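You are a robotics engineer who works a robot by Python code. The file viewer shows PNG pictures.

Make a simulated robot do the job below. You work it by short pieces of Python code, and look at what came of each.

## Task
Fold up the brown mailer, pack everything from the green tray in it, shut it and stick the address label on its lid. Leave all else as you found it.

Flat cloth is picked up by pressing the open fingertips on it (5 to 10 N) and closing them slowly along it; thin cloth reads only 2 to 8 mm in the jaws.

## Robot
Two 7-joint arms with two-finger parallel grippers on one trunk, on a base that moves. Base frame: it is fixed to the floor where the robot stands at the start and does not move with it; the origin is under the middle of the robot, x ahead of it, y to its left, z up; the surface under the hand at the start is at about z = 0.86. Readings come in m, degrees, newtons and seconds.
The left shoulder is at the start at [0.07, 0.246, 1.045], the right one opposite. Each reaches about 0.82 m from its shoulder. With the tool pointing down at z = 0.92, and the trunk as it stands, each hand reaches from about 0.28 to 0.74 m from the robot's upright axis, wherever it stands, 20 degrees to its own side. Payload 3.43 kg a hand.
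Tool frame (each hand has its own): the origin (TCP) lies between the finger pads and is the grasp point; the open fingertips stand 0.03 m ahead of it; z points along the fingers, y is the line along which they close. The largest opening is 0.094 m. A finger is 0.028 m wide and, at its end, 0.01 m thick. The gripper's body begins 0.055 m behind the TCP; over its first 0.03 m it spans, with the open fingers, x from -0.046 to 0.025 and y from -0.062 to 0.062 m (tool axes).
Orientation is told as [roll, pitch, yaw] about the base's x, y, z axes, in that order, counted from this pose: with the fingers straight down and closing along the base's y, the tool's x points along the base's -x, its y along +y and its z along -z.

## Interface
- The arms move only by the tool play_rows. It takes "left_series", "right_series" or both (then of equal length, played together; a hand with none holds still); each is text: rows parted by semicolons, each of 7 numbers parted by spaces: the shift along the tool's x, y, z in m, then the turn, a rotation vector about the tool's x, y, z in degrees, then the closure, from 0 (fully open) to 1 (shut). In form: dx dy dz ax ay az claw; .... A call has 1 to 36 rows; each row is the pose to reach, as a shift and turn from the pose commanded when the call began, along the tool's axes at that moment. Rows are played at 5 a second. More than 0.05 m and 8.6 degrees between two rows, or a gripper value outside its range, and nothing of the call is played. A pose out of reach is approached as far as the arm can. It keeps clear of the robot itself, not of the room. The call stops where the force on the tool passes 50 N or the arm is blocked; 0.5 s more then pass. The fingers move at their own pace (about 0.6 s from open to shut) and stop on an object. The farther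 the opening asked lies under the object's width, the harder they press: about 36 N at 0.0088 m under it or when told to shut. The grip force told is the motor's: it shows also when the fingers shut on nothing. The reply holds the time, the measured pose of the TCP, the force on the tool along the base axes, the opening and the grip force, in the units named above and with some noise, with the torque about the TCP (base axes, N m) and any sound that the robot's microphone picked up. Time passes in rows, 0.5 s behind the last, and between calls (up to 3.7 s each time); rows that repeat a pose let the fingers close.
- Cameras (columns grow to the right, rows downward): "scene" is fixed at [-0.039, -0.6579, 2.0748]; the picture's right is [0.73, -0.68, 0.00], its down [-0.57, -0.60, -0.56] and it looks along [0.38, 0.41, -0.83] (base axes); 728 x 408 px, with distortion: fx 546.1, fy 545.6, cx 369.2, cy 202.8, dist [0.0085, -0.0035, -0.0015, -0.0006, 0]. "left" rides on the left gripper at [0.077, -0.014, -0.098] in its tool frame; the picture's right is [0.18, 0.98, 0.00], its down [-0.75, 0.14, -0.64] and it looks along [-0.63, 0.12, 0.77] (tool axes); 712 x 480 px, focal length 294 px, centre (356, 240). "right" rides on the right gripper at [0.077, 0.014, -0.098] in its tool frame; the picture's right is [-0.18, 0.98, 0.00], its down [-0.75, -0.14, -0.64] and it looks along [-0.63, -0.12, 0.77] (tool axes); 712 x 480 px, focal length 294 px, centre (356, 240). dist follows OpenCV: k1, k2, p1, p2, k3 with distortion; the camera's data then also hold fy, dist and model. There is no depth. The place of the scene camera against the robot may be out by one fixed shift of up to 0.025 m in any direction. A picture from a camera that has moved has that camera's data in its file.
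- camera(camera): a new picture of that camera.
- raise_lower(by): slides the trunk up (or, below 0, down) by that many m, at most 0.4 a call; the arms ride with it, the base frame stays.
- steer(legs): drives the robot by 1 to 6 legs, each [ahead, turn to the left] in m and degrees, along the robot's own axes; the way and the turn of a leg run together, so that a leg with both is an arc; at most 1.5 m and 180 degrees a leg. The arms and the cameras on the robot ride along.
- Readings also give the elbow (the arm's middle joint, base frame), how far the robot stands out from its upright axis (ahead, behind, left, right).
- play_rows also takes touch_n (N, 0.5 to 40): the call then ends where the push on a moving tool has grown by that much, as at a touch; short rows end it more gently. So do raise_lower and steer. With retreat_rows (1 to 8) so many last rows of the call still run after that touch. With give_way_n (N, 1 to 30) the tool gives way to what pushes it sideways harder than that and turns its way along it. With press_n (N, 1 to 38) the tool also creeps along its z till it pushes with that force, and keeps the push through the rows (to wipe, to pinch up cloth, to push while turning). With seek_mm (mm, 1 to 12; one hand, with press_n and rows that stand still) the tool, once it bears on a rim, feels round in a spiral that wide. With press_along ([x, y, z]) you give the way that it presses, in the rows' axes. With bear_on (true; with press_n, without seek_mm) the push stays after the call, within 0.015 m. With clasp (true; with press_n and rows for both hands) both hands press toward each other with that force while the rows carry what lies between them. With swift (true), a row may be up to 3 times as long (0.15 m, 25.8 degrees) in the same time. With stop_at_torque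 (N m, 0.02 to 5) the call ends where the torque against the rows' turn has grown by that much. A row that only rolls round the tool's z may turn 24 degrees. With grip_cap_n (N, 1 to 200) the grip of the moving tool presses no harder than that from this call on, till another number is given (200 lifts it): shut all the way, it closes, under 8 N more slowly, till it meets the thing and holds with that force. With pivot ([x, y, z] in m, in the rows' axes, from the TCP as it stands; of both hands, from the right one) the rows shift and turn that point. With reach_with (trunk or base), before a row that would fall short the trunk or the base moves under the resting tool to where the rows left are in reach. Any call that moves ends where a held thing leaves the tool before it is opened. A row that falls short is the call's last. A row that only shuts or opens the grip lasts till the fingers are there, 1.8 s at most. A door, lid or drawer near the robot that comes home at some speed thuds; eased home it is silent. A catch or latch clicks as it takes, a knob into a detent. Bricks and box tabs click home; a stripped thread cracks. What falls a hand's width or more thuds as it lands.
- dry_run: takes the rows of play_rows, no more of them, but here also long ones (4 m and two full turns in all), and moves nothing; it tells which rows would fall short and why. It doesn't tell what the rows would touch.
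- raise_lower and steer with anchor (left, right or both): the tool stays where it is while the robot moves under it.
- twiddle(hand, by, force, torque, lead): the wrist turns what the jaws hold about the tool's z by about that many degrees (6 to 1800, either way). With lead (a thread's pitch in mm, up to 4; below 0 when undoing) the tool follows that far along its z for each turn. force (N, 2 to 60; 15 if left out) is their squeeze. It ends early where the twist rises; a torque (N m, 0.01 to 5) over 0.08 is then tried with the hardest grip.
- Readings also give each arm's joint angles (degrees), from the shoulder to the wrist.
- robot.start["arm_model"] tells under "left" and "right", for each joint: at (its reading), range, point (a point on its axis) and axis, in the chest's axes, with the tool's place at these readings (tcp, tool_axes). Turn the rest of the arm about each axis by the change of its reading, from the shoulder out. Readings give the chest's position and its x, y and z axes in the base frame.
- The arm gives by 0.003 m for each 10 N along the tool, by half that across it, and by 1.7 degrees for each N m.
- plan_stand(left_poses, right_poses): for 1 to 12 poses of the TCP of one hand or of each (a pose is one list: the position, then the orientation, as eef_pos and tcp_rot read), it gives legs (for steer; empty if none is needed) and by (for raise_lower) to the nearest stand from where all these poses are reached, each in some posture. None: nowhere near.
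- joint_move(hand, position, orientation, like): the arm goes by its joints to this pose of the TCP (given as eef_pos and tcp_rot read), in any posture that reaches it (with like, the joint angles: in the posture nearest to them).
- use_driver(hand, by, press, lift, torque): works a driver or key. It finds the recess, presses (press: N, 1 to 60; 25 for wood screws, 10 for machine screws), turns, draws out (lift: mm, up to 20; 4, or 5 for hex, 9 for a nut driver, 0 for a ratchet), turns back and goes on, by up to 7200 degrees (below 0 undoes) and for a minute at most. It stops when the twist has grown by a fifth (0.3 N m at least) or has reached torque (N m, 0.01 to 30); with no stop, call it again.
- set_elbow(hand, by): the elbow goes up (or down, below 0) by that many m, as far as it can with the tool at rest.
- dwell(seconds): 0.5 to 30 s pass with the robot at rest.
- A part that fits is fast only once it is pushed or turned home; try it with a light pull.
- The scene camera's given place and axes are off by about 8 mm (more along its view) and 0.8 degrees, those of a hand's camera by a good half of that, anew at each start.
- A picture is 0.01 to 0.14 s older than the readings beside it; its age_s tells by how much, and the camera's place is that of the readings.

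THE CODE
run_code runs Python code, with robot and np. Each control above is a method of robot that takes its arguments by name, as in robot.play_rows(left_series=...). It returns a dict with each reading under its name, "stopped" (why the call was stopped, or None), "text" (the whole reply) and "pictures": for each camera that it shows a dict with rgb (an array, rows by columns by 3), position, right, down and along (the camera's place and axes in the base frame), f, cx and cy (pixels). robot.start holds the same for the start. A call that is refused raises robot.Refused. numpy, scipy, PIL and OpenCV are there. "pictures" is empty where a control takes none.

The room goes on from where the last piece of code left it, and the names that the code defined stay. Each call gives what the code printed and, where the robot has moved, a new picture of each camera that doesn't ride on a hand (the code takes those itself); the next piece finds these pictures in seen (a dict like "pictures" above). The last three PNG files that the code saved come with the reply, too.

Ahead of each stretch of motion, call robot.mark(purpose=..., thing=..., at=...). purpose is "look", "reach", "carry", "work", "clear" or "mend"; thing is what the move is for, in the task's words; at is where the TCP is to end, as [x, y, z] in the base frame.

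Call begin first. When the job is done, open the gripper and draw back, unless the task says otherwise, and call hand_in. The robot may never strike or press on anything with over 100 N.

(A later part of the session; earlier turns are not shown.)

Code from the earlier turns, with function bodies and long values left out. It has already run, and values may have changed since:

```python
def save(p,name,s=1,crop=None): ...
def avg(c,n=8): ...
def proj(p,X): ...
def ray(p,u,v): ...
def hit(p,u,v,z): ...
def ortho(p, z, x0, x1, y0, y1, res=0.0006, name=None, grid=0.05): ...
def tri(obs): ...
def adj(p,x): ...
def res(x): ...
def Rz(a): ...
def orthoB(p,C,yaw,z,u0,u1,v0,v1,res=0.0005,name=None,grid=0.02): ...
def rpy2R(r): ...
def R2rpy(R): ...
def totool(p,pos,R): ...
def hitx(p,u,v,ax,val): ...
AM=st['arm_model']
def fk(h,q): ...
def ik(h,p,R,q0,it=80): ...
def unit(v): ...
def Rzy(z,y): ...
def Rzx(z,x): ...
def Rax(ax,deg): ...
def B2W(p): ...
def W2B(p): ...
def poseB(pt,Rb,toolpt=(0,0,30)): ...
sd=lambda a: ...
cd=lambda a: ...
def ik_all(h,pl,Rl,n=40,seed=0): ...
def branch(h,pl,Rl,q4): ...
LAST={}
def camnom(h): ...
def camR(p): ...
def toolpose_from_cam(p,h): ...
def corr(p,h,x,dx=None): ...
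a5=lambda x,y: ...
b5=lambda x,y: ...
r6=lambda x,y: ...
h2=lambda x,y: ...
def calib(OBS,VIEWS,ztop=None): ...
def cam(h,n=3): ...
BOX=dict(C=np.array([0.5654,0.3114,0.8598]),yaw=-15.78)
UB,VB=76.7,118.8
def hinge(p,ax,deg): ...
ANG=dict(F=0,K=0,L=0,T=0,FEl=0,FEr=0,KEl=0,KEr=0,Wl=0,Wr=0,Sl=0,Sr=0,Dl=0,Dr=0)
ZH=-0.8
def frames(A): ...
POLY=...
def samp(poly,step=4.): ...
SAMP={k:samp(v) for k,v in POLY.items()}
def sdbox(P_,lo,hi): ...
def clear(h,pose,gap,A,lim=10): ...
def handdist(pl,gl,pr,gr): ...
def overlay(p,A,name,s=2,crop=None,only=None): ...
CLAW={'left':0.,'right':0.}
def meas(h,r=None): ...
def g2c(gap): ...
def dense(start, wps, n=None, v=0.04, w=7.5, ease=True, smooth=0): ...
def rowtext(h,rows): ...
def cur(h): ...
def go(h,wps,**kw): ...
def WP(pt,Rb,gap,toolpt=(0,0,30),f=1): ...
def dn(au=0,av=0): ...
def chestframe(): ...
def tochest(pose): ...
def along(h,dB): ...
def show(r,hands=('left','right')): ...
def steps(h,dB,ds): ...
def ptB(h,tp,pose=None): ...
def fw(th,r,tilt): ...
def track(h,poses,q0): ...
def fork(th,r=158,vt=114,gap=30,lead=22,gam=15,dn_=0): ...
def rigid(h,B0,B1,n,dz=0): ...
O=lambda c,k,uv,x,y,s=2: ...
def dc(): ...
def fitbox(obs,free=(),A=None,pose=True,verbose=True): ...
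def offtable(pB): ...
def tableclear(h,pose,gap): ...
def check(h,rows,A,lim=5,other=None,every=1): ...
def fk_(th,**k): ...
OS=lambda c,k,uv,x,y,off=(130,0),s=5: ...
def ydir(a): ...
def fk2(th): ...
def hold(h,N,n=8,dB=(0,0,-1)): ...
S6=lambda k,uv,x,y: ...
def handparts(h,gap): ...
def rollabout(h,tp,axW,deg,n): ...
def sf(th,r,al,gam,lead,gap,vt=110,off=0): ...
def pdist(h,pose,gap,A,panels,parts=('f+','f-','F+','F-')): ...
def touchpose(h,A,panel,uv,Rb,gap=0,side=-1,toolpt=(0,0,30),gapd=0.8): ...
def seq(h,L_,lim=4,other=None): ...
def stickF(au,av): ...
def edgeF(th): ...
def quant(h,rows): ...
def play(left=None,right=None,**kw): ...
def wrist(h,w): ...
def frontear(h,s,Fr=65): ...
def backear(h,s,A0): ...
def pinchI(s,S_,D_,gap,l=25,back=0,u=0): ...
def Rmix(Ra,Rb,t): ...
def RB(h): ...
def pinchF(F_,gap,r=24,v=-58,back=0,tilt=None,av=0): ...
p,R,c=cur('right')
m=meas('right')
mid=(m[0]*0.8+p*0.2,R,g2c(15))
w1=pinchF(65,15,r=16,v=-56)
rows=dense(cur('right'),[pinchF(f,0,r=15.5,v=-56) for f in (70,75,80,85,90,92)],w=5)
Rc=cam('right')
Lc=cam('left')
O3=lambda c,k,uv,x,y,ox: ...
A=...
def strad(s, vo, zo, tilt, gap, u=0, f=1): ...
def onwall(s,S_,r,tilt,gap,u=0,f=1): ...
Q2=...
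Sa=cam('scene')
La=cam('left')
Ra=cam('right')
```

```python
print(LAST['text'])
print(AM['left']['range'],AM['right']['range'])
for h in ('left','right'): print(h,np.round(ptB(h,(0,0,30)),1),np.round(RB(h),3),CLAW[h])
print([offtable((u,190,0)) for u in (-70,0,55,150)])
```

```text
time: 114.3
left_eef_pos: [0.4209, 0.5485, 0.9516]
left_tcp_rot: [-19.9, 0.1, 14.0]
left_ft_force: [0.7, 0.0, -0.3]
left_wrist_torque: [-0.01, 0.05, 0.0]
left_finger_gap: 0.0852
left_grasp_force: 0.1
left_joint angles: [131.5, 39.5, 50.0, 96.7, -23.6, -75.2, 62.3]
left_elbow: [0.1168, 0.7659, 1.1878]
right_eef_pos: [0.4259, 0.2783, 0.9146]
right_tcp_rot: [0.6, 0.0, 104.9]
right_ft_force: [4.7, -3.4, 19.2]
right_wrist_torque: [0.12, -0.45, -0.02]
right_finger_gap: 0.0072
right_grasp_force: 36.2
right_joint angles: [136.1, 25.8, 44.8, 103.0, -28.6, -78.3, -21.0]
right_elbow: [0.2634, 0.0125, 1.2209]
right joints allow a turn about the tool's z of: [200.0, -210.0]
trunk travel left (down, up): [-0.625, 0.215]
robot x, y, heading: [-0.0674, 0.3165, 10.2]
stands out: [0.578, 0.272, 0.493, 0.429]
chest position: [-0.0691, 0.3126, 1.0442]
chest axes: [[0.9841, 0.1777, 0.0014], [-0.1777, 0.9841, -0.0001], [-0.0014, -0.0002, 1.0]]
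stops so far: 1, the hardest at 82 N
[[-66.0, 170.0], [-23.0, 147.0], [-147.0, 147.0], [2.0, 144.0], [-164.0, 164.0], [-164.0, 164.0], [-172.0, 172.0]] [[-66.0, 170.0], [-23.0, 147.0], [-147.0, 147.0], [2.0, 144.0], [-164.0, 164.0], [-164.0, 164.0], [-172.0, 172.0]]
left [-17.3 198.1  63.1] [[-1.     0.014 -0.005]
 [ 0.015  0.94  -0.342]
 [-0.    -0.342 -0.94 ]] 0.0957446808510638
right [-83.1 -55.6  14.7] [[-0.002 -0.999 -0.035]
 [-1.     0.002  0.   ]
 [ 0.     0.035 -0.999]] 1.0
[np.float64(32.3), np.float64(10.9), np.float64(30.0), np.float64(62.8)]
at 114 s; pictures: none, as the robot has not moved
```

```python
def Rside(s,tilt,psi,yaw=0):
    R=Rzx((0,-s*sd(tilt),-cd(tilt)),(0,-s*cd(tilt),sd(tilt)))
    return Rz(s*yaw)@R@Rax((0,0,1),-s*psi)
def oninner(S_,D_,r,u,tilt,psi,gap,yaw=0,off=0,f=1,h='left',s=1):
    n='l' if s>0 else 'r'
    A_={**ANG,'S'+n:S_,'D'+n:D_};T=frames(A_)['I'+n];Rb=Rside(s,tilt,psi,yaw)
    P_=(T@np.array([u,s*(194.3+r),ZH,1]))[:3];nn=-T[:3,2];d0=35.
    for i in range(40):
        w=WP(P_+d0*nn,Rb,gap,(-14,s*gap/2,30));d=pdist(h,w,gap,A_,['I'+n,'M'+n],parts=('f+','F+') if s>0 else ('f-','F-'))-0.8
        if d<0.1:break
        d0-=d
    return WP(P_+(d0+off)*nn,Rb,gap,(-14,s*gap/2,30),f)
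def earphi(W,S_,D_,n='l',ear='KE',wall='K',ph0=50):
    for ph in np.arange(ph0,150,1.):
        A_={**ANG,wall:W,ear+n:ph,'S'+n:S_,'D'+n:D_};T=frames(A_)
        Q=(SAMP[ear+n]@T[ear+n].T);ok=True
        for k in ('S'+n,'I'+n):
            q=Q@np.linalg.inv(T[k]).T
            v=np.abs(q[:,1]);lo,hi=(118.8,187.8) if k[0]=='S' else (194.3,261.4)
            m=(np.abs(q[:,0])<75)&(v>lo)&(v<hi)
            if m.any() and q[m,2].min()<0.8: ok=False
        if ok: return ph
    return None
SD=[(6,54),(10,64),(22,66),(36,67),(50,68),(64,69),(77,70),(88,72)]
L2=[]
for S_,D_ in SD:
    w=oninner(S_,D_,21,52,78,25,94)
    F_=np.interp(S_,[0,64,88],[62,62,89])
    A_={**ANG,'Sl':S_,'Dl':D_,'K':50,'F':F_,'KEl':earphi(50,S_,D_),'FEl':earphi(F_,S_,D_,ear='FE',wall='F')}
    L2.append((w,A_));print(S_,D_,A_['KEl'],A_['FEl'],np.round(ptB('left',(-14,47,30),w)),np.round(ptB('left',(-14,-47,30),w)),np.round(ptB('left',(14,-47,30),w)))
for gap,K_,S_,D_ in [(72,58,88,72),(50,73,88,73),(29,89,88,75),(29,89,88,90),(29,89,88,102)]:
    w=oninner(S_,D_,21,52,78,25,gap);A_={**ANG,'Sl':S_,'Dl':D_,'K':K_,'F':89,'KEl':90,'FEl':90}
    L2.append((w,A_));print(S_,D_,np.round(ptB('left',(-14,gap/2,30),w)),np.round(ptB('left',(-14,-gap/2,30),w)),np.round(ptB('left',(14,-gap/2,30),w)))
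seq('left',L2,lim=8)
A0={**ANG}
APP=[WP((10,246,66),Rside(1,30,-62),94,(0,47,30)),WP((35,250,62),Rside(1,48,-25),94,(0,47,30)),WP((48,246,46),Rside(1,68,10),94,(0,47,30)),oninner(6,54,21,52,78,25,94,off=6)]
rows=dense(cur('left'),APP,w=8)
print(len(rows));check('left',rows,A0,lim=6)
q0=LAST['left_joint angles']
for x in track('left',APP+[w for w,_ in L2],q0): print(x)
```

```text
6 54 50.0 50.0 [ 52. 220.  18.] [137. 228. -20.] [149. 223.   4.]
10 64 50.0 50.0 [ 52. 210.  32.] [137. 218.  -7.] [149. 213.  18.]
22 66 50.0 50.0 [ 52. 195.  51.] [137. 203.  12.] [149. 198.  37.]
36 67 50.0 55.0 [ 52. 173.  66.] [137. 181.  28.] [149. 176.  52.]
50 68 61.0 67.0 [ 52. 154.  77.] [137. 162.  38.] [149. 157.  63.]
64 69 78.0 76.0 [ 52. 133.  82.] [137. 141.  44.] [149. 136.  68.]
77 70 94.0 86.0 [ 52. 114.  83.] [137. 122.  44.] [149. 117.  69.]
88 72 110.0 89.0 [52. 98. 80.] [137. 106.  41.] [149. 101.  66.]
88 72 [52. 98. 80.] [117. 104.  50.] [129.  99.  75.]
88 73 [52. 97. 80.] [ 97. 102.  59.] [109.  97.  84.]
88 75 [52. 97. 79.] [ 78. 100.  67.] [90. 94. 92.]
88 90 [52. 96. 73.] [78. 98. 61.] [90. 93. 86.]
88 102 [52. 96. 69.] [78. 98. 57.] [90. 93. 82.]
0 [101 222  11] [(0.9, 'f+', 'Il')]  
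1 [101 212  25] [(0.9, 'f+', 'Il')]  
2 [101 196  44] [(0.8, 'f+', 'Il')]  
3 [101 174  59] [(0.8, 'f+', 'Il')]  
4 [101 155  70] [(0.8, 'f+', 'Il'), (6.7, 'f+', 'KEl')]  
5 [101 135  75] [(0.9, 'f+', 'Il'), (3.0, 'f+', 'KEl')]  
6 [101 115  76] [(0.9, 'f+', 'Il'), (2.8, 'f+', 'KEl'), (4.8, 'F-', 'Wl'), (8.0, 'f-', 'Wl')]  
7 [101  99  73] [(0.9, 'f+', 'Il'), (4.5, 'F-', 'Wl'), (7.0, 'f+', 'KEl')]  
8 [91 98 78] [(-2.0, 'F-', 'Wl'), (0.9, 'f+', 'Il'), (2.0, 'f-', 'Wl'), (4.0, 'f-', 'L')]  
9 [81 97 82] [(0.3, 'F-', 'Wl'), (0.9, 'f+', 'Il'), (1.3, 'f-', 'KEl'), (1.4, 'f-', 'K')]  
10 [71 96 85] [(0.4, 'f-', 'K'), (0.4, 'f-', 'L'), (0.8, 'F-', 'Wl'), (0.8, 'f+', 'Il')]  
11 [71 94 80] [(0.5, 'f-', 'K'), (0.5, 'f-', 'KEl'), (0.8, 'f+', 'Il'), (0.8, 'f-', 'Sl')]  
12 [71 94 75] [(0.5, 'f-', 'K'), (0.8, 'f+', 'Il'), (0.8, 'f+', 'Ml'), (0.8, 'f-', 'KEl')]  
19
17 [100. 229.  12.] [(5.5, 'f+', 'Il')]  
18 [101. 227.   8.] [(4.4, 'f+', 'Il')]  
([129, 39, 48, 84, -11, -76, 76], np.float64(0.0))
([120, 41, 47, 71, 10, -77, 93], np.float64(0.0))
([104, 42, 50, 60, 33, -83, 110], np.float64(0.0))
([94, 38, 54, 53, 44, -87, 118], np.float64(0.0))
([94, 38, 54, 54, 44, -86, 118], np.float64(0.0))
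([96, 38, 53, 56, 43, -84, 119], np.float64(0.0))
([99, 38, 53, 58, 42, -82, 119], np.float64(0.0))
([101, 37, 53, 60, 42, -78, 120], np.float64(0.0))
([102, 35, 53, 61, 41, -76, 120], np.float64(0.0))
([103, 33, 54, 62, 41, -73, 119], np.float64(0.0))
([103, 31, 54, 62, 41, -71, 119], np.float64(0.0))
([102, 30, 54, 61, 41, -69, 118], np.float64(0.0))
([104, 31, 54, 66, 41, -67, 117], np.float64(0.0))
([105, 33, 54, 70, 40, -65, 116], np.float64(0.0))
([107, 35, 53, 73, 40, -63, 115], np.float64(0.0))
([106, 34, 53, 73, 40, -63, 114], np.float64(0.0))
([106, 34, 53, 73, 40, -63, 114], np.float64(0.0))
at 114 s; pictures: none, as the robot has not moved
```

```python
mR=meas('right');RC0=cur('right');dR=RC0[0]-mR[0];print(np.round(Rz(BOX['yaw']).T@dR*1000,1))
HF=B2W((-UB,-56,ZH));AXV=Rz(BOX['yaw'])@np.array([0,1.,0])
dz0=np.array([0,0,dR[2]])
def lean(a,up=0):
    Rk=Rax(AXV,a);p=RC0[0]-dz0
    return (HF+Rk@(p-HF)+dz0+np.array([0,0,up/1000]),Rk@RC0[1],1.0)
rowsL=dense(cur('left'),APP,w=8);n=len(rowsL)
ss=0.5-0.5*np.cos(np.pi*np.arange(1,n+1)/n)
rowsR=[lean(-30*s,2.5*min(1,3*s)) for s in ss]
play(left=rowsL,right=rowsR,dry=True)
print(min(handdist(a[:2],94,b[:2],7) for a,b in zip(rowsL,rowsR)))
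robot.mark(purpose='reach',thing='left side of the brown mailer',at=rowsL[-1][0].round(4).tolist())
r=play(left=rowsL,right=rowsR)
print(r['chest position'] if 'chest position' in r else '')
La=cam('left');Sa=cam('scene')
A1={**ANG,'F':60}
overlay(La,A1,'a.png',2);overlay(Sa,A1,'b.png',5,crop=(130,0,370,180))
```

```text
[-1.1 -1.  -8.4]
dry 19 rows: every row is in reach
(158.0, 'f-', 'motor')
t 119.5 stopped: None
  >> stops so far: 1, the hardest at 82 N
  left tipB [ 99.9 228.1   8.7] [ 63.1  62.4 170.6] F_B [-0.8  0.  -0.8] T [-0.03, 0.01, -0.01] gap 0.0941 0.0 q [94, 38, 54, 53, 44, -87, 118]
  right tipB [-92.7 -56.2  18.5] [-29.5   0.1 105. ] F_B [ 2.6 -3.  17.7] T [0.26, -0.63, -0.05] gap 0.0073 36.2 q [152, 27, 36, 131, -78, -48, 9]
  err left [ 0.5  1.6 -0.2] [0.15 0.03 0.09]
  err right [0.9 0.3 6.9] [ 0.28 -1.51  0.28]
[-0.0691, 0.3127, 1.0442]
at 119 s; pictures: scene, a.png, b.png
```

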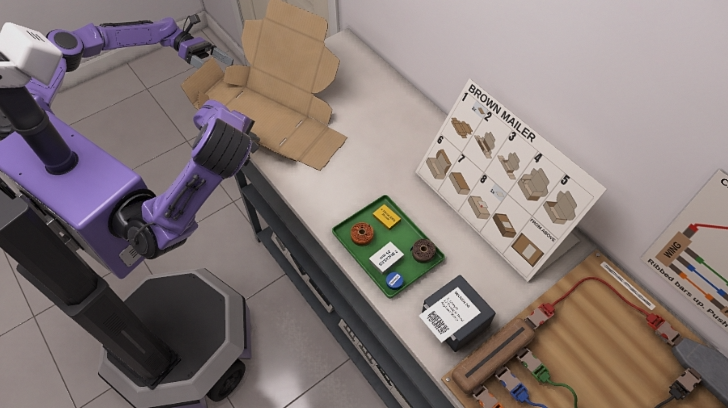

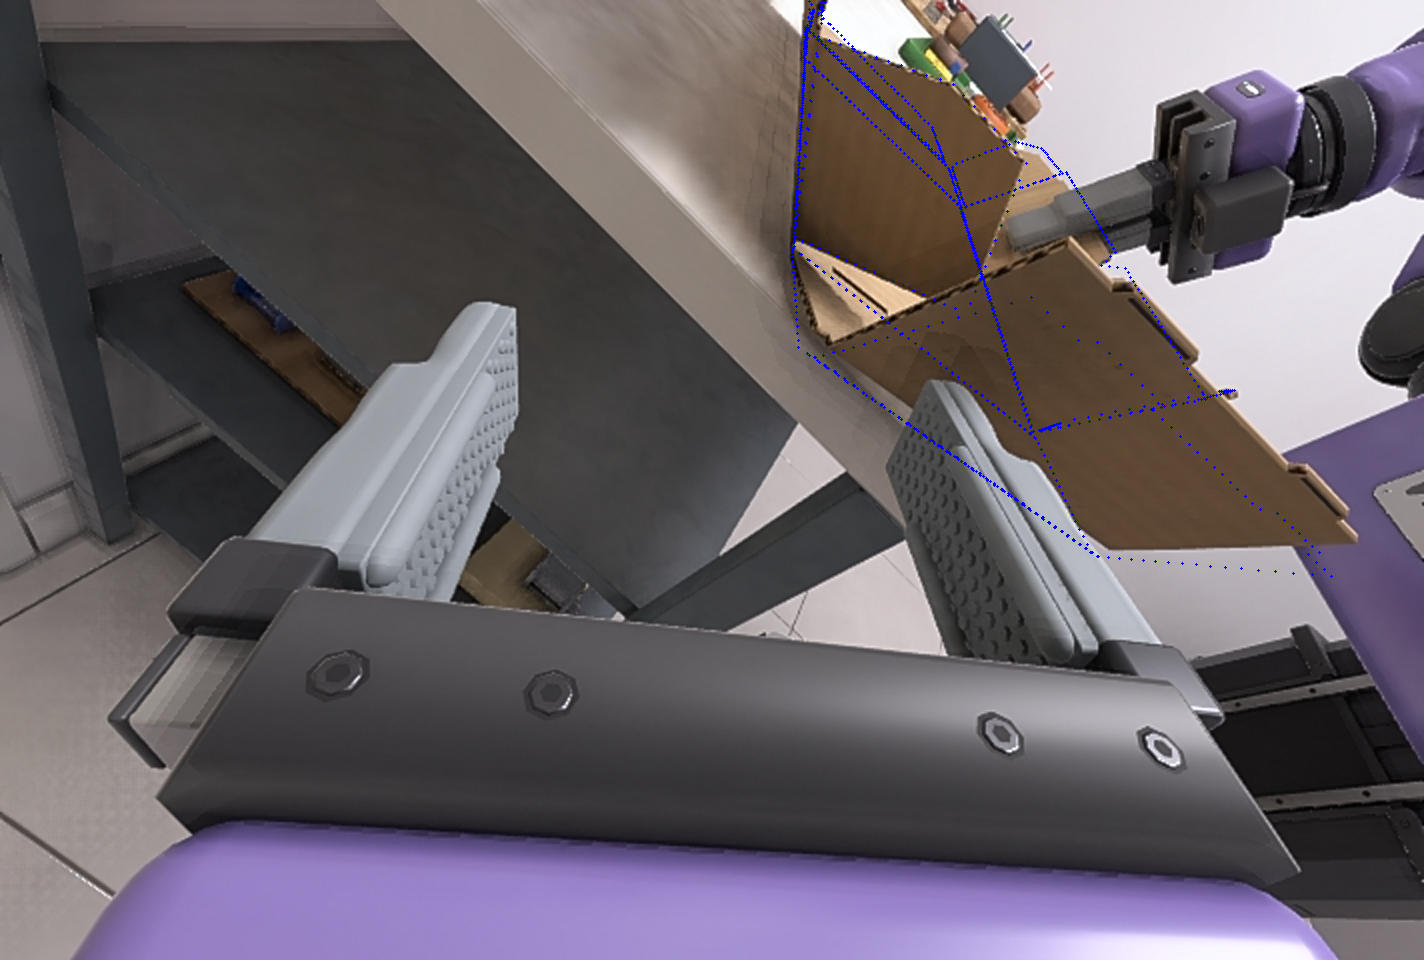

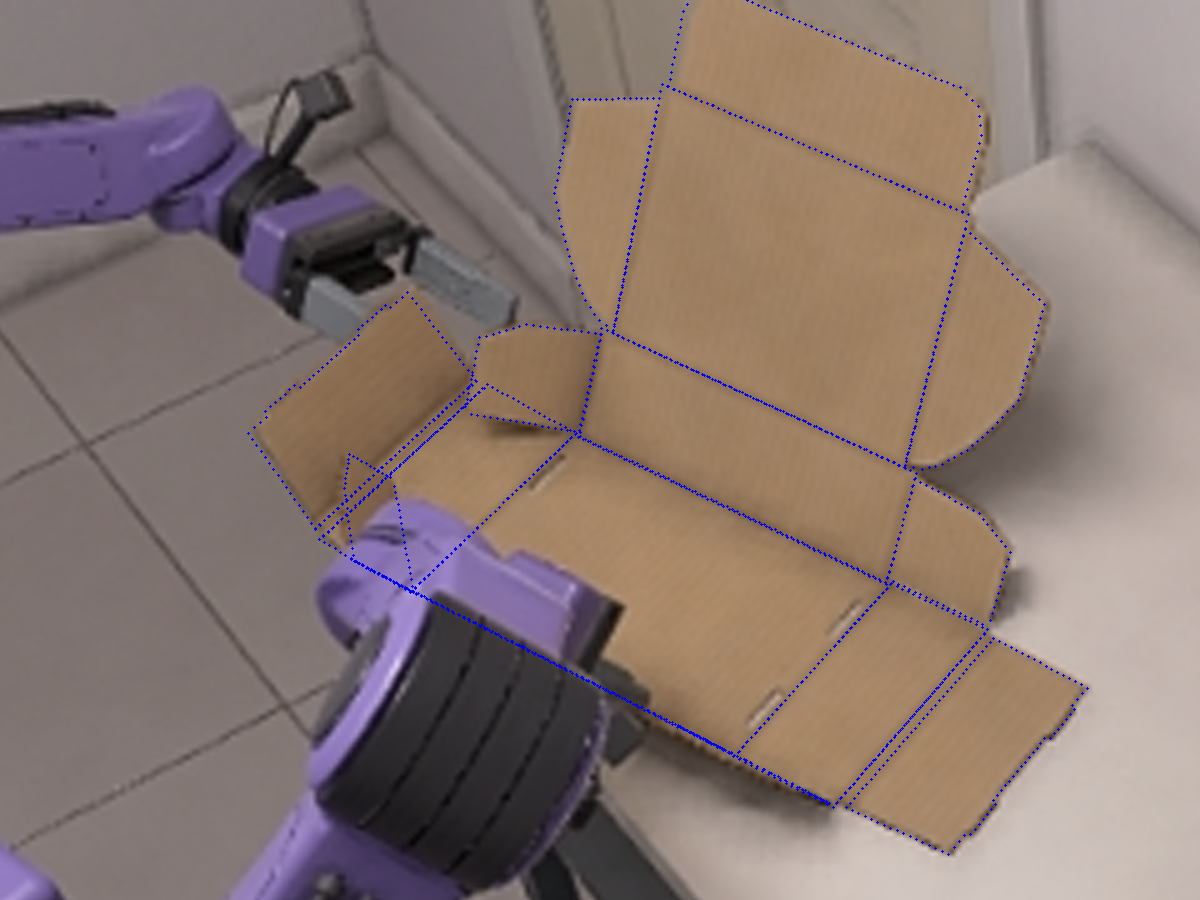

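```python
ANG['F']=60
ANG=fitbox([O(La,'Il',(70.6,261.4),1072,238),O(La,'Il',(-70.6,261.4),1357,541),O(La,'Sl',(77.5,187.8),815,333),O(La,'Sl',(77.5,118.8),797,242),O(La,'KEl',(127,188),1022,160),O(La,'Il',(74,194.3),829,343)],free=('Sl','Dl','KEl'),pose=False)
W1=[oninner(S_,D_,21,52,78,25,94) for S_,D_ in [(12,56),(15,64),(24,66),(36,67),(50,68)]]
rows=dense(cur('left'),W1,v=0.012)
print(len(rows))
robot.mark(purpose='work',thing='left side of the brown mailer',at=rows[-1][0].round(4).tolist())
r=play(left=rows)
show(r,('right',))
La=cam('left');Sa=cam('scene')
A1={**ANG,'Sl':50,'Dl':68,'K':52,'KEl':62,'FEl':66}
overlay(La,A1,'a.png',2,only=('B','K','Sl','Il','KEl','Wl'));overlay(Sa,A1,'b.png',5,crop=(130,0,370,180))
```

```text
d [ 0.  -0.1 -0. ] box {'C': array([0.4904, 0.3526, 0.8612]), 'yaw': 14.735335292572472} {'Sl': 8.3, 'Dl': 57.3, 'KEl': 48.2} res [0.8 2.1 1.2 0.4 1.2 0.7]
10
t 122.0 stopped: None
  >> stops so far: 1, the hardest at 82 N
  left tipB [ 99.3 157.3  70.1] [ 63.1  62.4 170.5] F_B [0.1 2.4 0.3] T [0.0, -0.01, -0.1] gap 0.094 0.1 q [102, 35, 53, 62, 42, -76, 120]
  right tipB [-92.8 -56.2  18.4] [-29.5   0.1 105. ] F_B [ 2.7 -3.9 17.8] T [0.21, -0.64, -0.04] gap 0.0074 36.2 q [152, 27, 36, 131, -78, -48, 9]
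  err left [ 0.2  1.6 -0.3] [ 0.09  0.03 -0.1 ]
t 122.0 stopped: None
  >> stops so far: 1, the hardest at 82 N
  right tipB [-92.8 -56.2  18.4] [-29.5   0.1 105. ] F_B [ 2.7 -3.9 17.8] T [0.21, -0.64, -0.04] gap 0.0074 36.2 q [152, 27, 36, 131, -78, -48, 9]
at 122 s; pictures: scene, a.png, b.png
```

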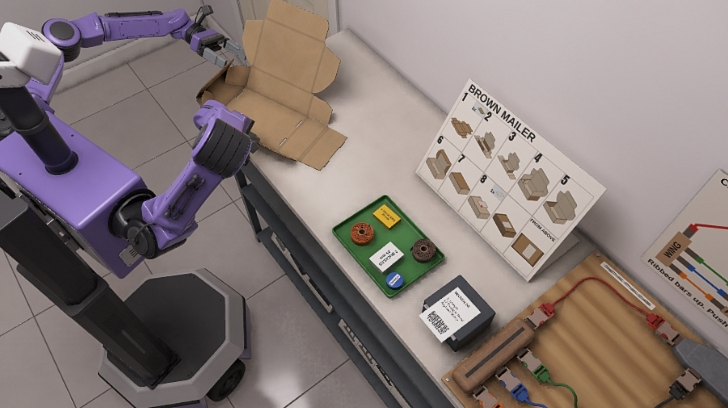

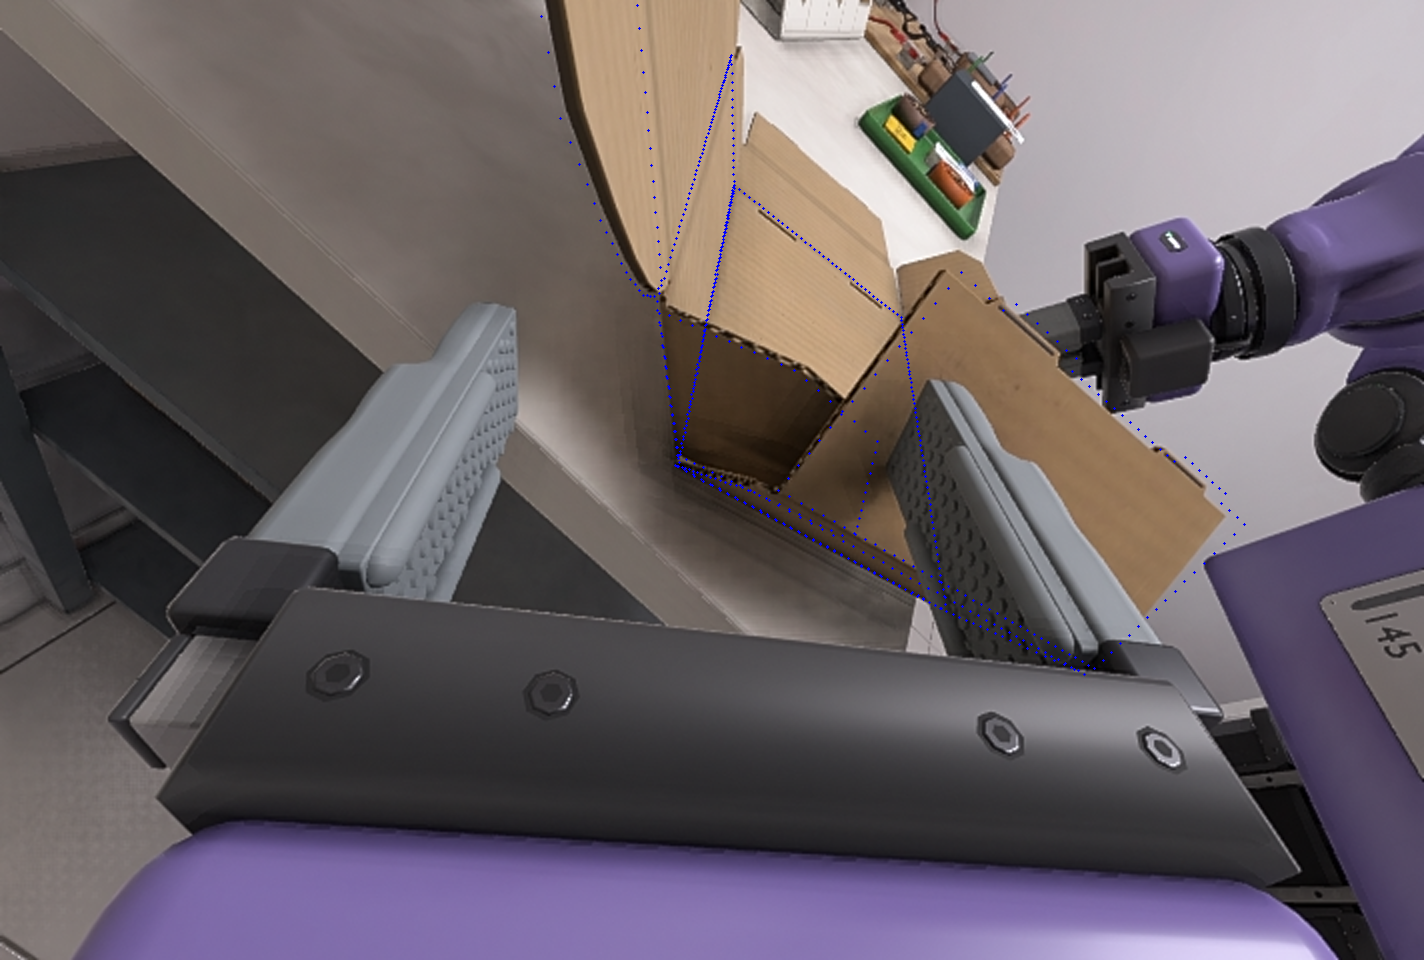

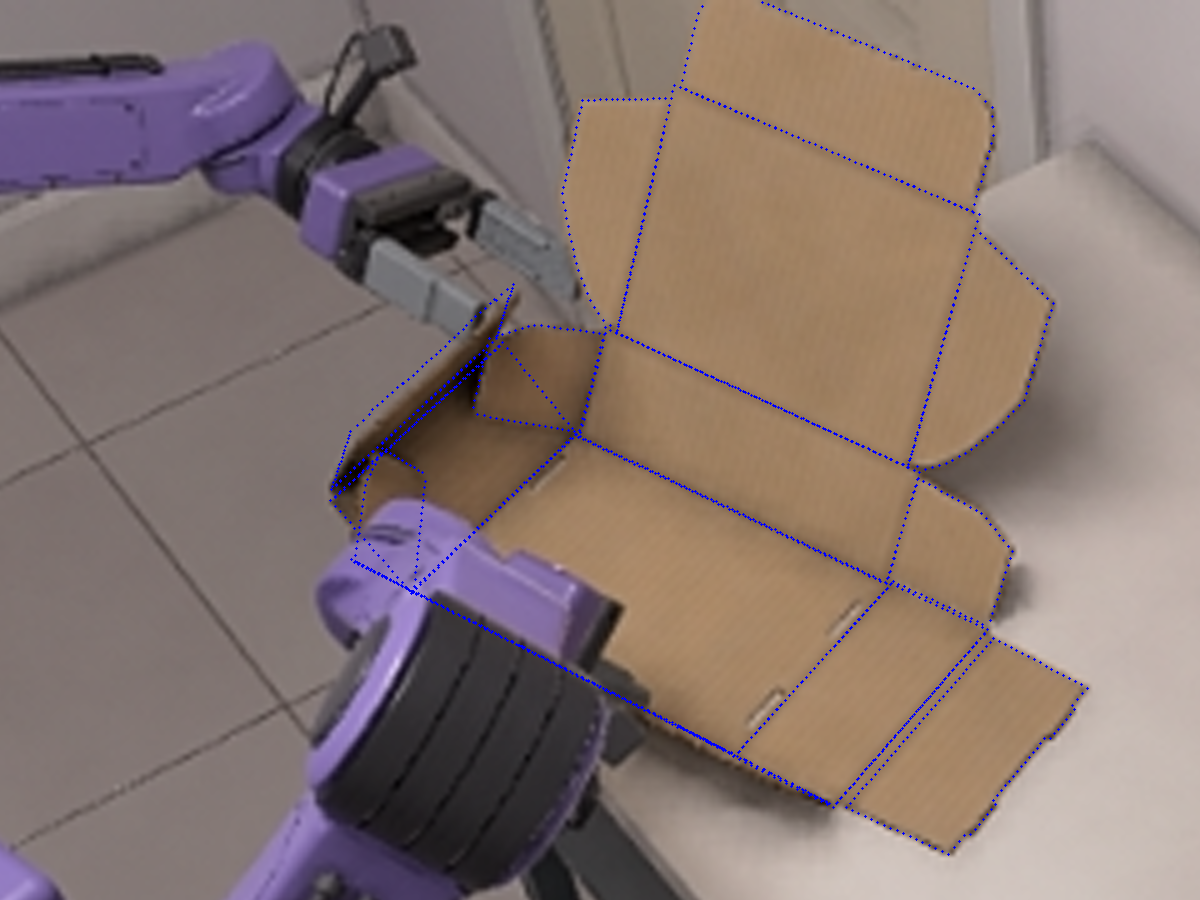

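```python
W2=[oninner(S_,D_,21,52,78,25,g) for S_,D_,g in [(64,70,94),(77,72,94),(87,73,88)]]+[oninner(S_,D_,21,52,78,25,g,f=0.55) for S_,D_,g in [(88,74,60),(88,76,31)]]
rowsL=dense(cur('left'),W2,v=0.012);n=len(rowsL);print(n,[round(94*(1-r_[2])) for r_ in rowsL])
t=np.clip((np.arange(1,n+1)-2)/(n-2),0,1);ss=0.5-0.5*np.cos(np.pi*t)
rowsR=[lean(-30+32*s,2.5) for s in ss]
print(min(handdist(a[:2],94*(1-a[2]),b[:2],7) for a,b in zip(rowsL,rowsR)))
robot.mark(purpose='work',thing='left side and back wall of the brown mailer',at=rowsL[-1][0].round(4).tolist())
r=play(left=rowsL,right=rowsR)
La=cam('left');Sa=cam('scene');Ra=cam('right')
A1={**ANG,'Sl':88,'Dl':76,'K':87,'F':88,'KEl':90,'FEl':90}
overlay(La,A1,'a.png',2,only=('B','K','Sl','Il','KEl','Wl','F','FEl'));overlay(Sa,A1,'b.png',5,crop=(130,0,370,180))
```

```text
11 [94, 94, 94, 94, 91, 84, 71, 58, 44, 34, 31]
(138.6, 'f+', 'body')
t 124.8 stopped: None
  >> stops so far: 1, the hardest at 82 N
  left tipB [73.  96.  83.8] [ 63.3  62.6 170.6] F_B [0.7 0.8 2.4] T [-0.01, 0.04, -0.01] gap 0.0605 1.2 q [106, 35, 55, 73, 38, -62, 115]
  right tipB [-80.9 -54.9  23.2] [  3.3   0.  104.5] F_B [ 0.9 -3.1 15.7] T [0.2, -0.21, -0.07] gap 0.0073 35.4 q [136, 24, 44, 100, -24, -80, -22]
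  err left [ 1.2  0.2 -0.8] [ 0.02 -0.04  0.04]
  err right [0.7 1.1 5.7] [ 0.09 -0.7  -0.16]
at 126 s; pictures: scene, a.png, b.png
```

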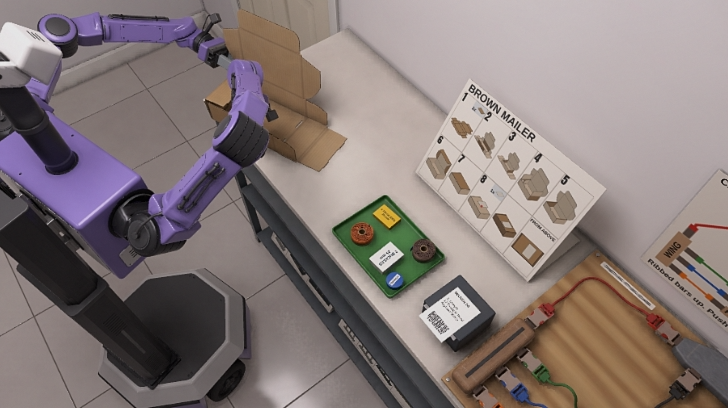

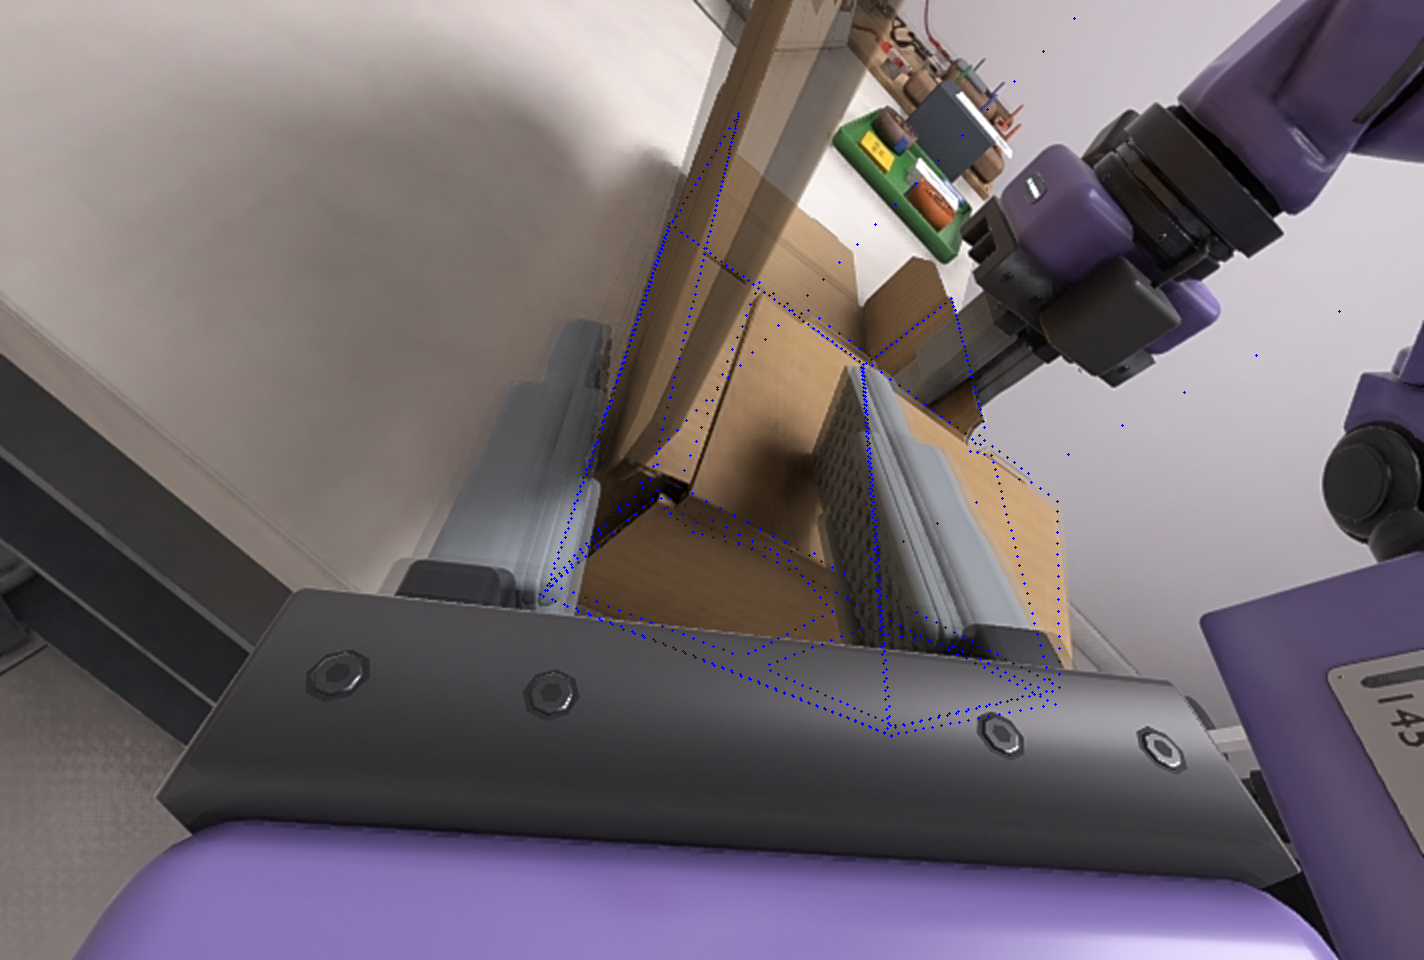

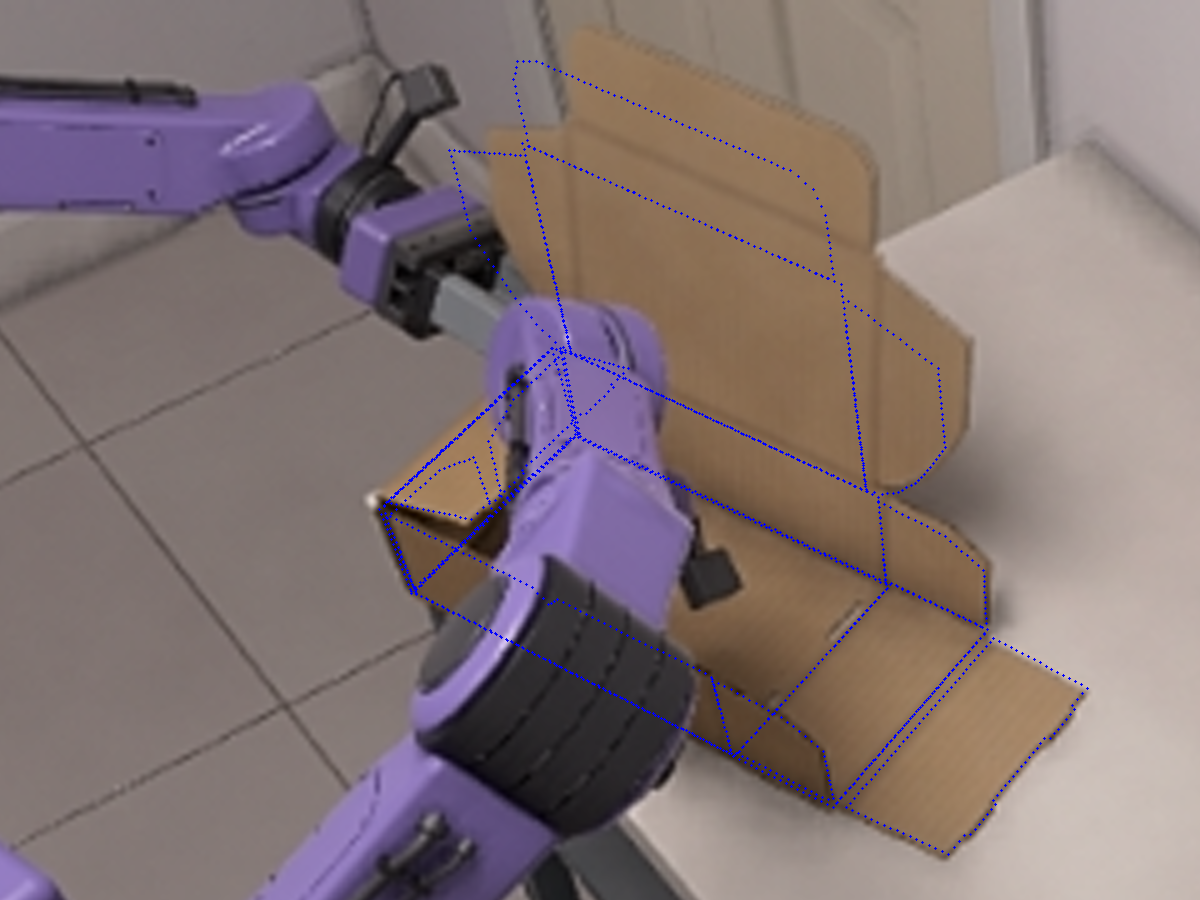

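```python
La=cam('left');Sa=cam('scene');Ra=cam('right')
print(robot.camera(camera='left')['text'][:900])
overlay(La,A1,'a.png',2,only=('B','K','Sl','Il','KEl','Wl','F','FEl'));overlay(Sa,A1,'b.png',5,crop=(130,0,370,180));save(La,'c.png',2)
```

```text
taken
at 126 s; pictures: a.png, b.png, c.png
```

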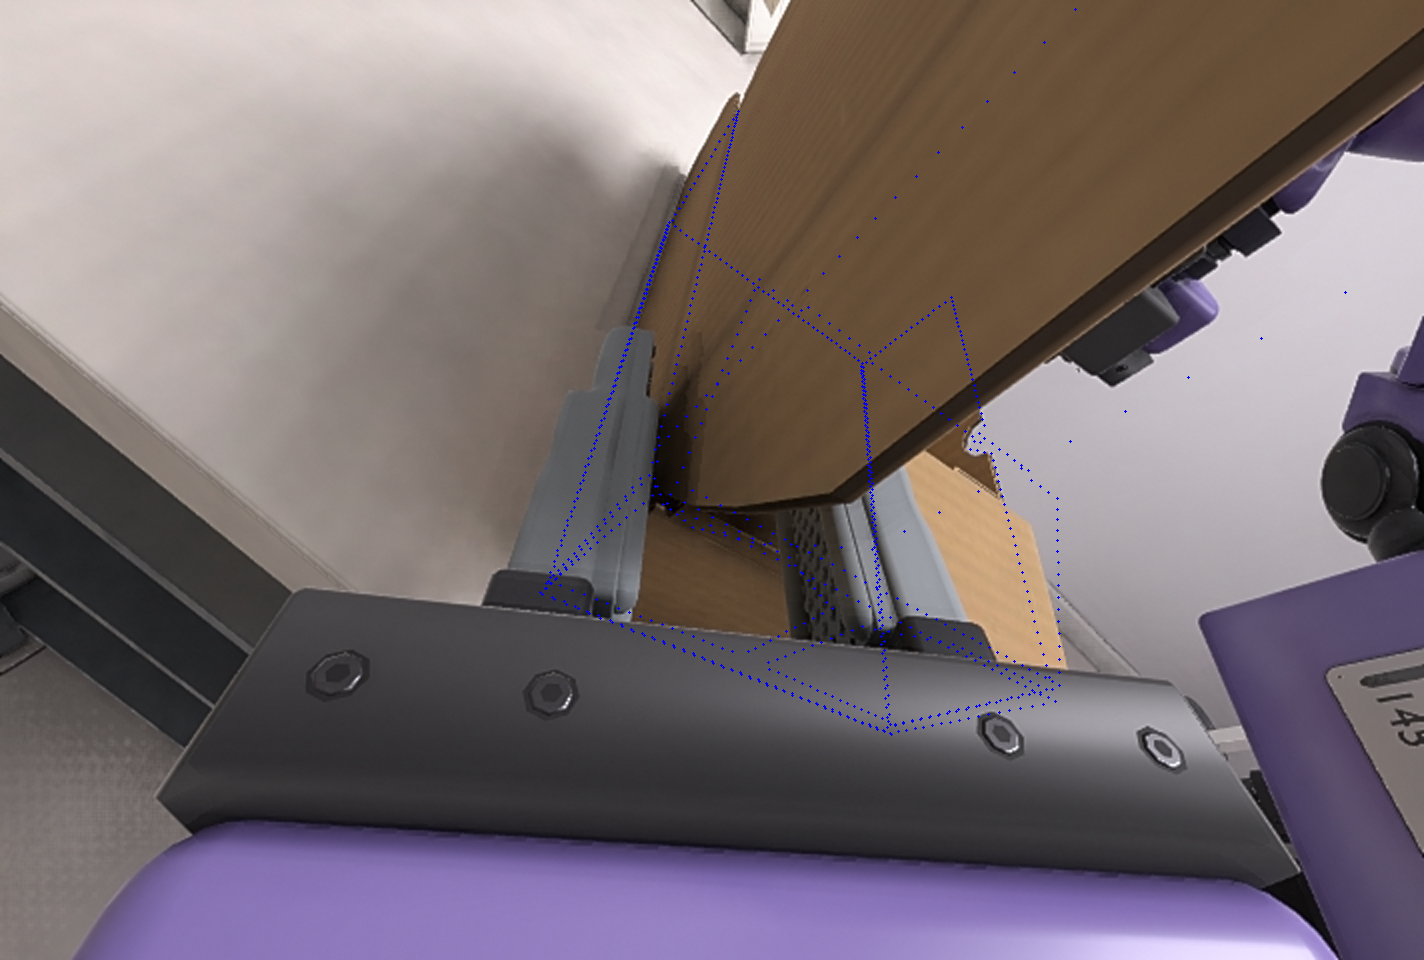

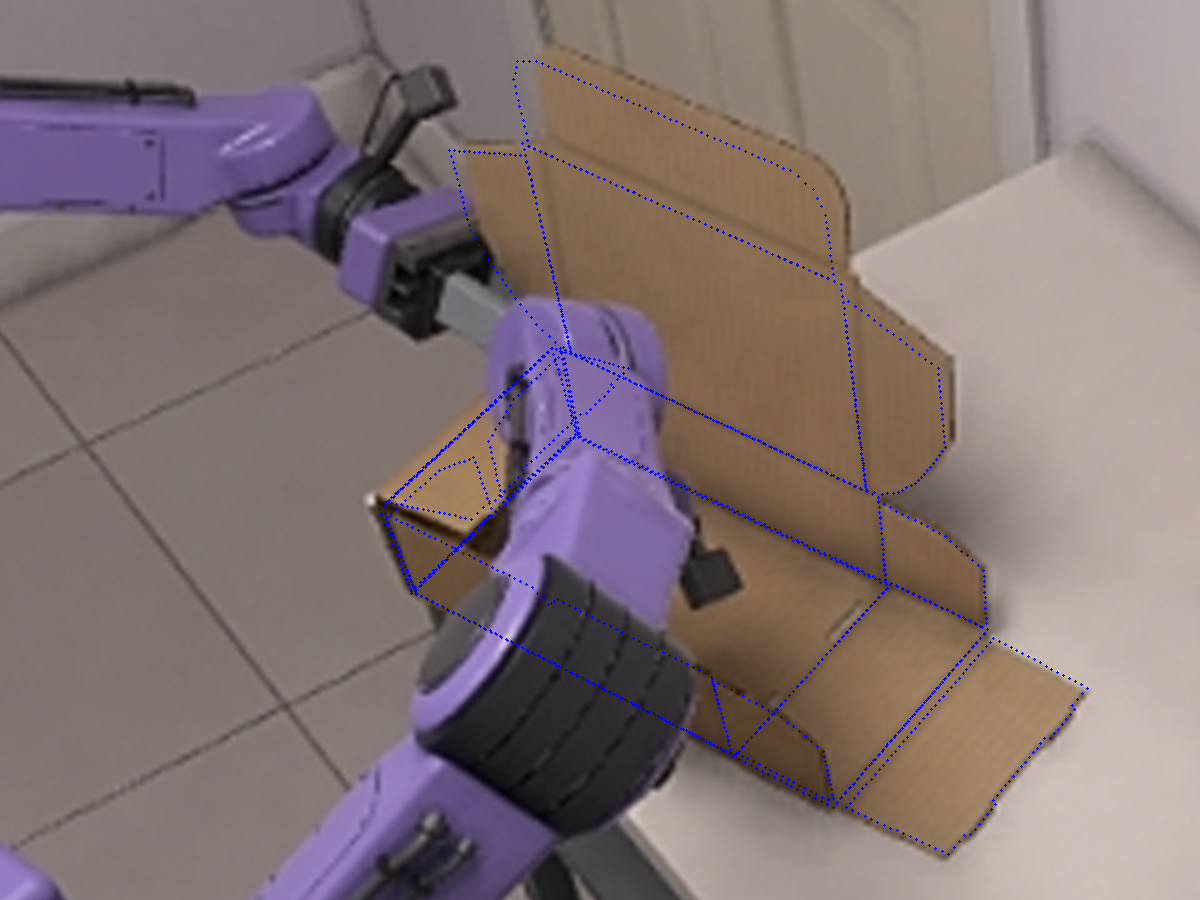

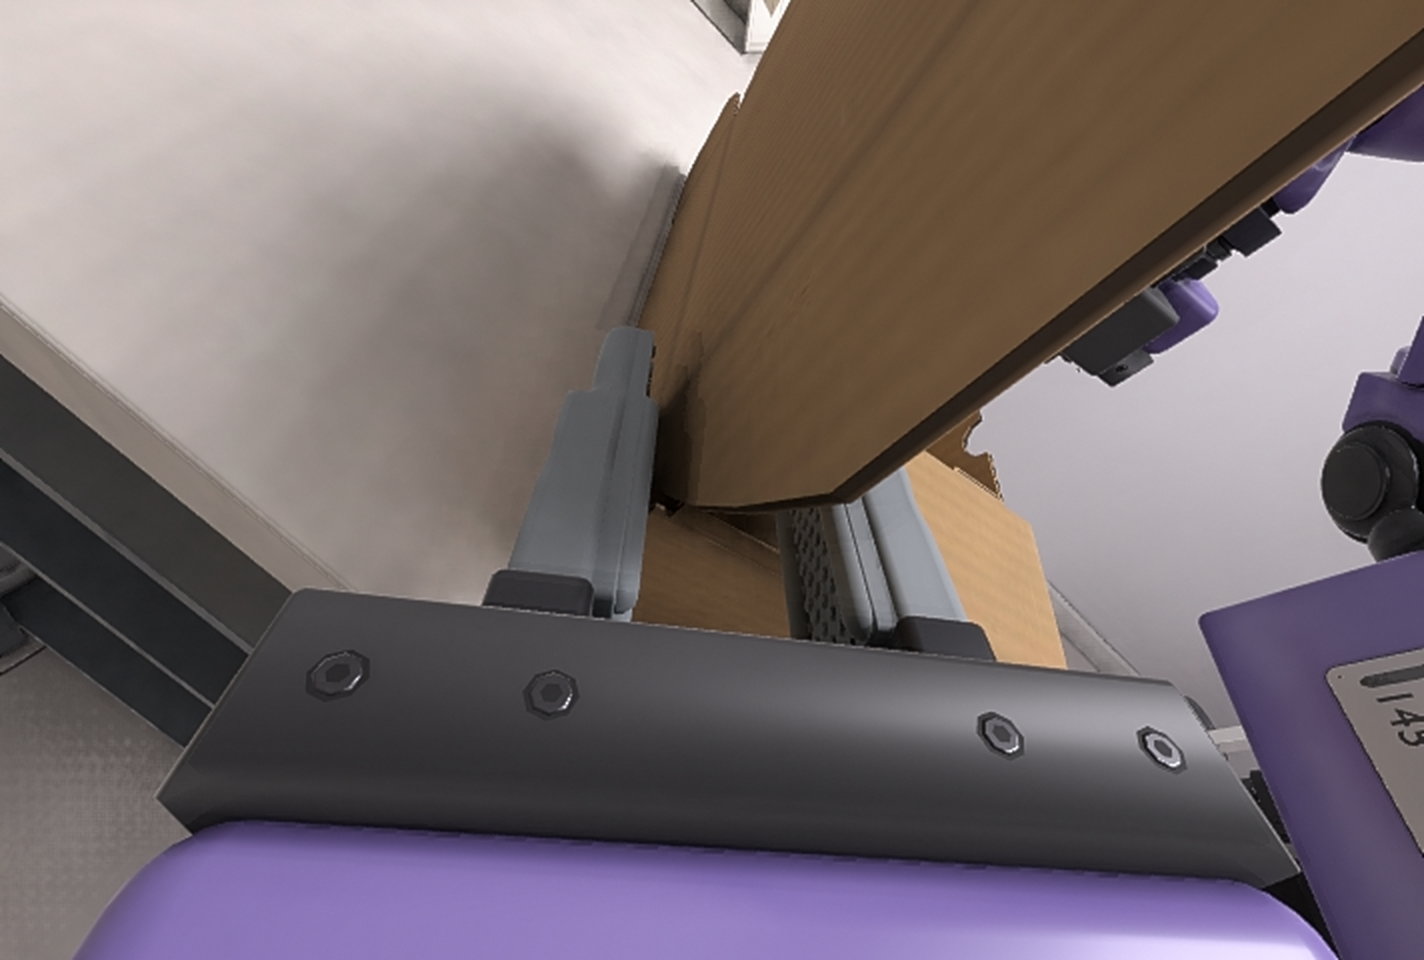

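```python
save(Sa,'a.png',10,crop=(185,75,265,135))
A2=fitbox([O(La,'Il',(-70.6,261.4),1030,523),O(La,'Il',(-28,264.2),955,468),O(La,'Il',(-53,264.2),996,496),O(La,'K',(146.5,-116),738,112),O(La,'F',(-145.3,-9),981,417),O(La,'F',(-145.3,9),990,455),
  OS(Sa,'Wl',(267.6,167.3),463,143),OS(Sa,'Wr',(267.6,-167.3),954,358),OS(Sa,'Sl',(-77.5,187.8),371,499),OS(Sa,'Ir',(70.6,-261.4),1086,688),OS(Sa,'FEr',(-127,-188),823,752)],free=('Sl','Dl','K','F','L'),A=A1,pose=False)
overlay(La,A2,'b.png',2,only=('B','K','Sl','Il','Ml','Wl','F'))
overlay(Sa,A2,'c.png',10,crop=(185,75,265,135))
```

```text
d [ 0. -0. -0.] box {'C': array([0.4904, 0.3526, 0.8612]), 'yaw': 14.735335292572472} {'Sl': 82.1, 'Dl': 91.8, 'K': 87.2, 'F': 89.1, 'L': -3.6} res [0.7 0.8 1.5 0.1 3.7 1.3 0.5 0.7 1.3 0.2 0.4]
at 126 s; pictures: a.png, b.png, c.png
```

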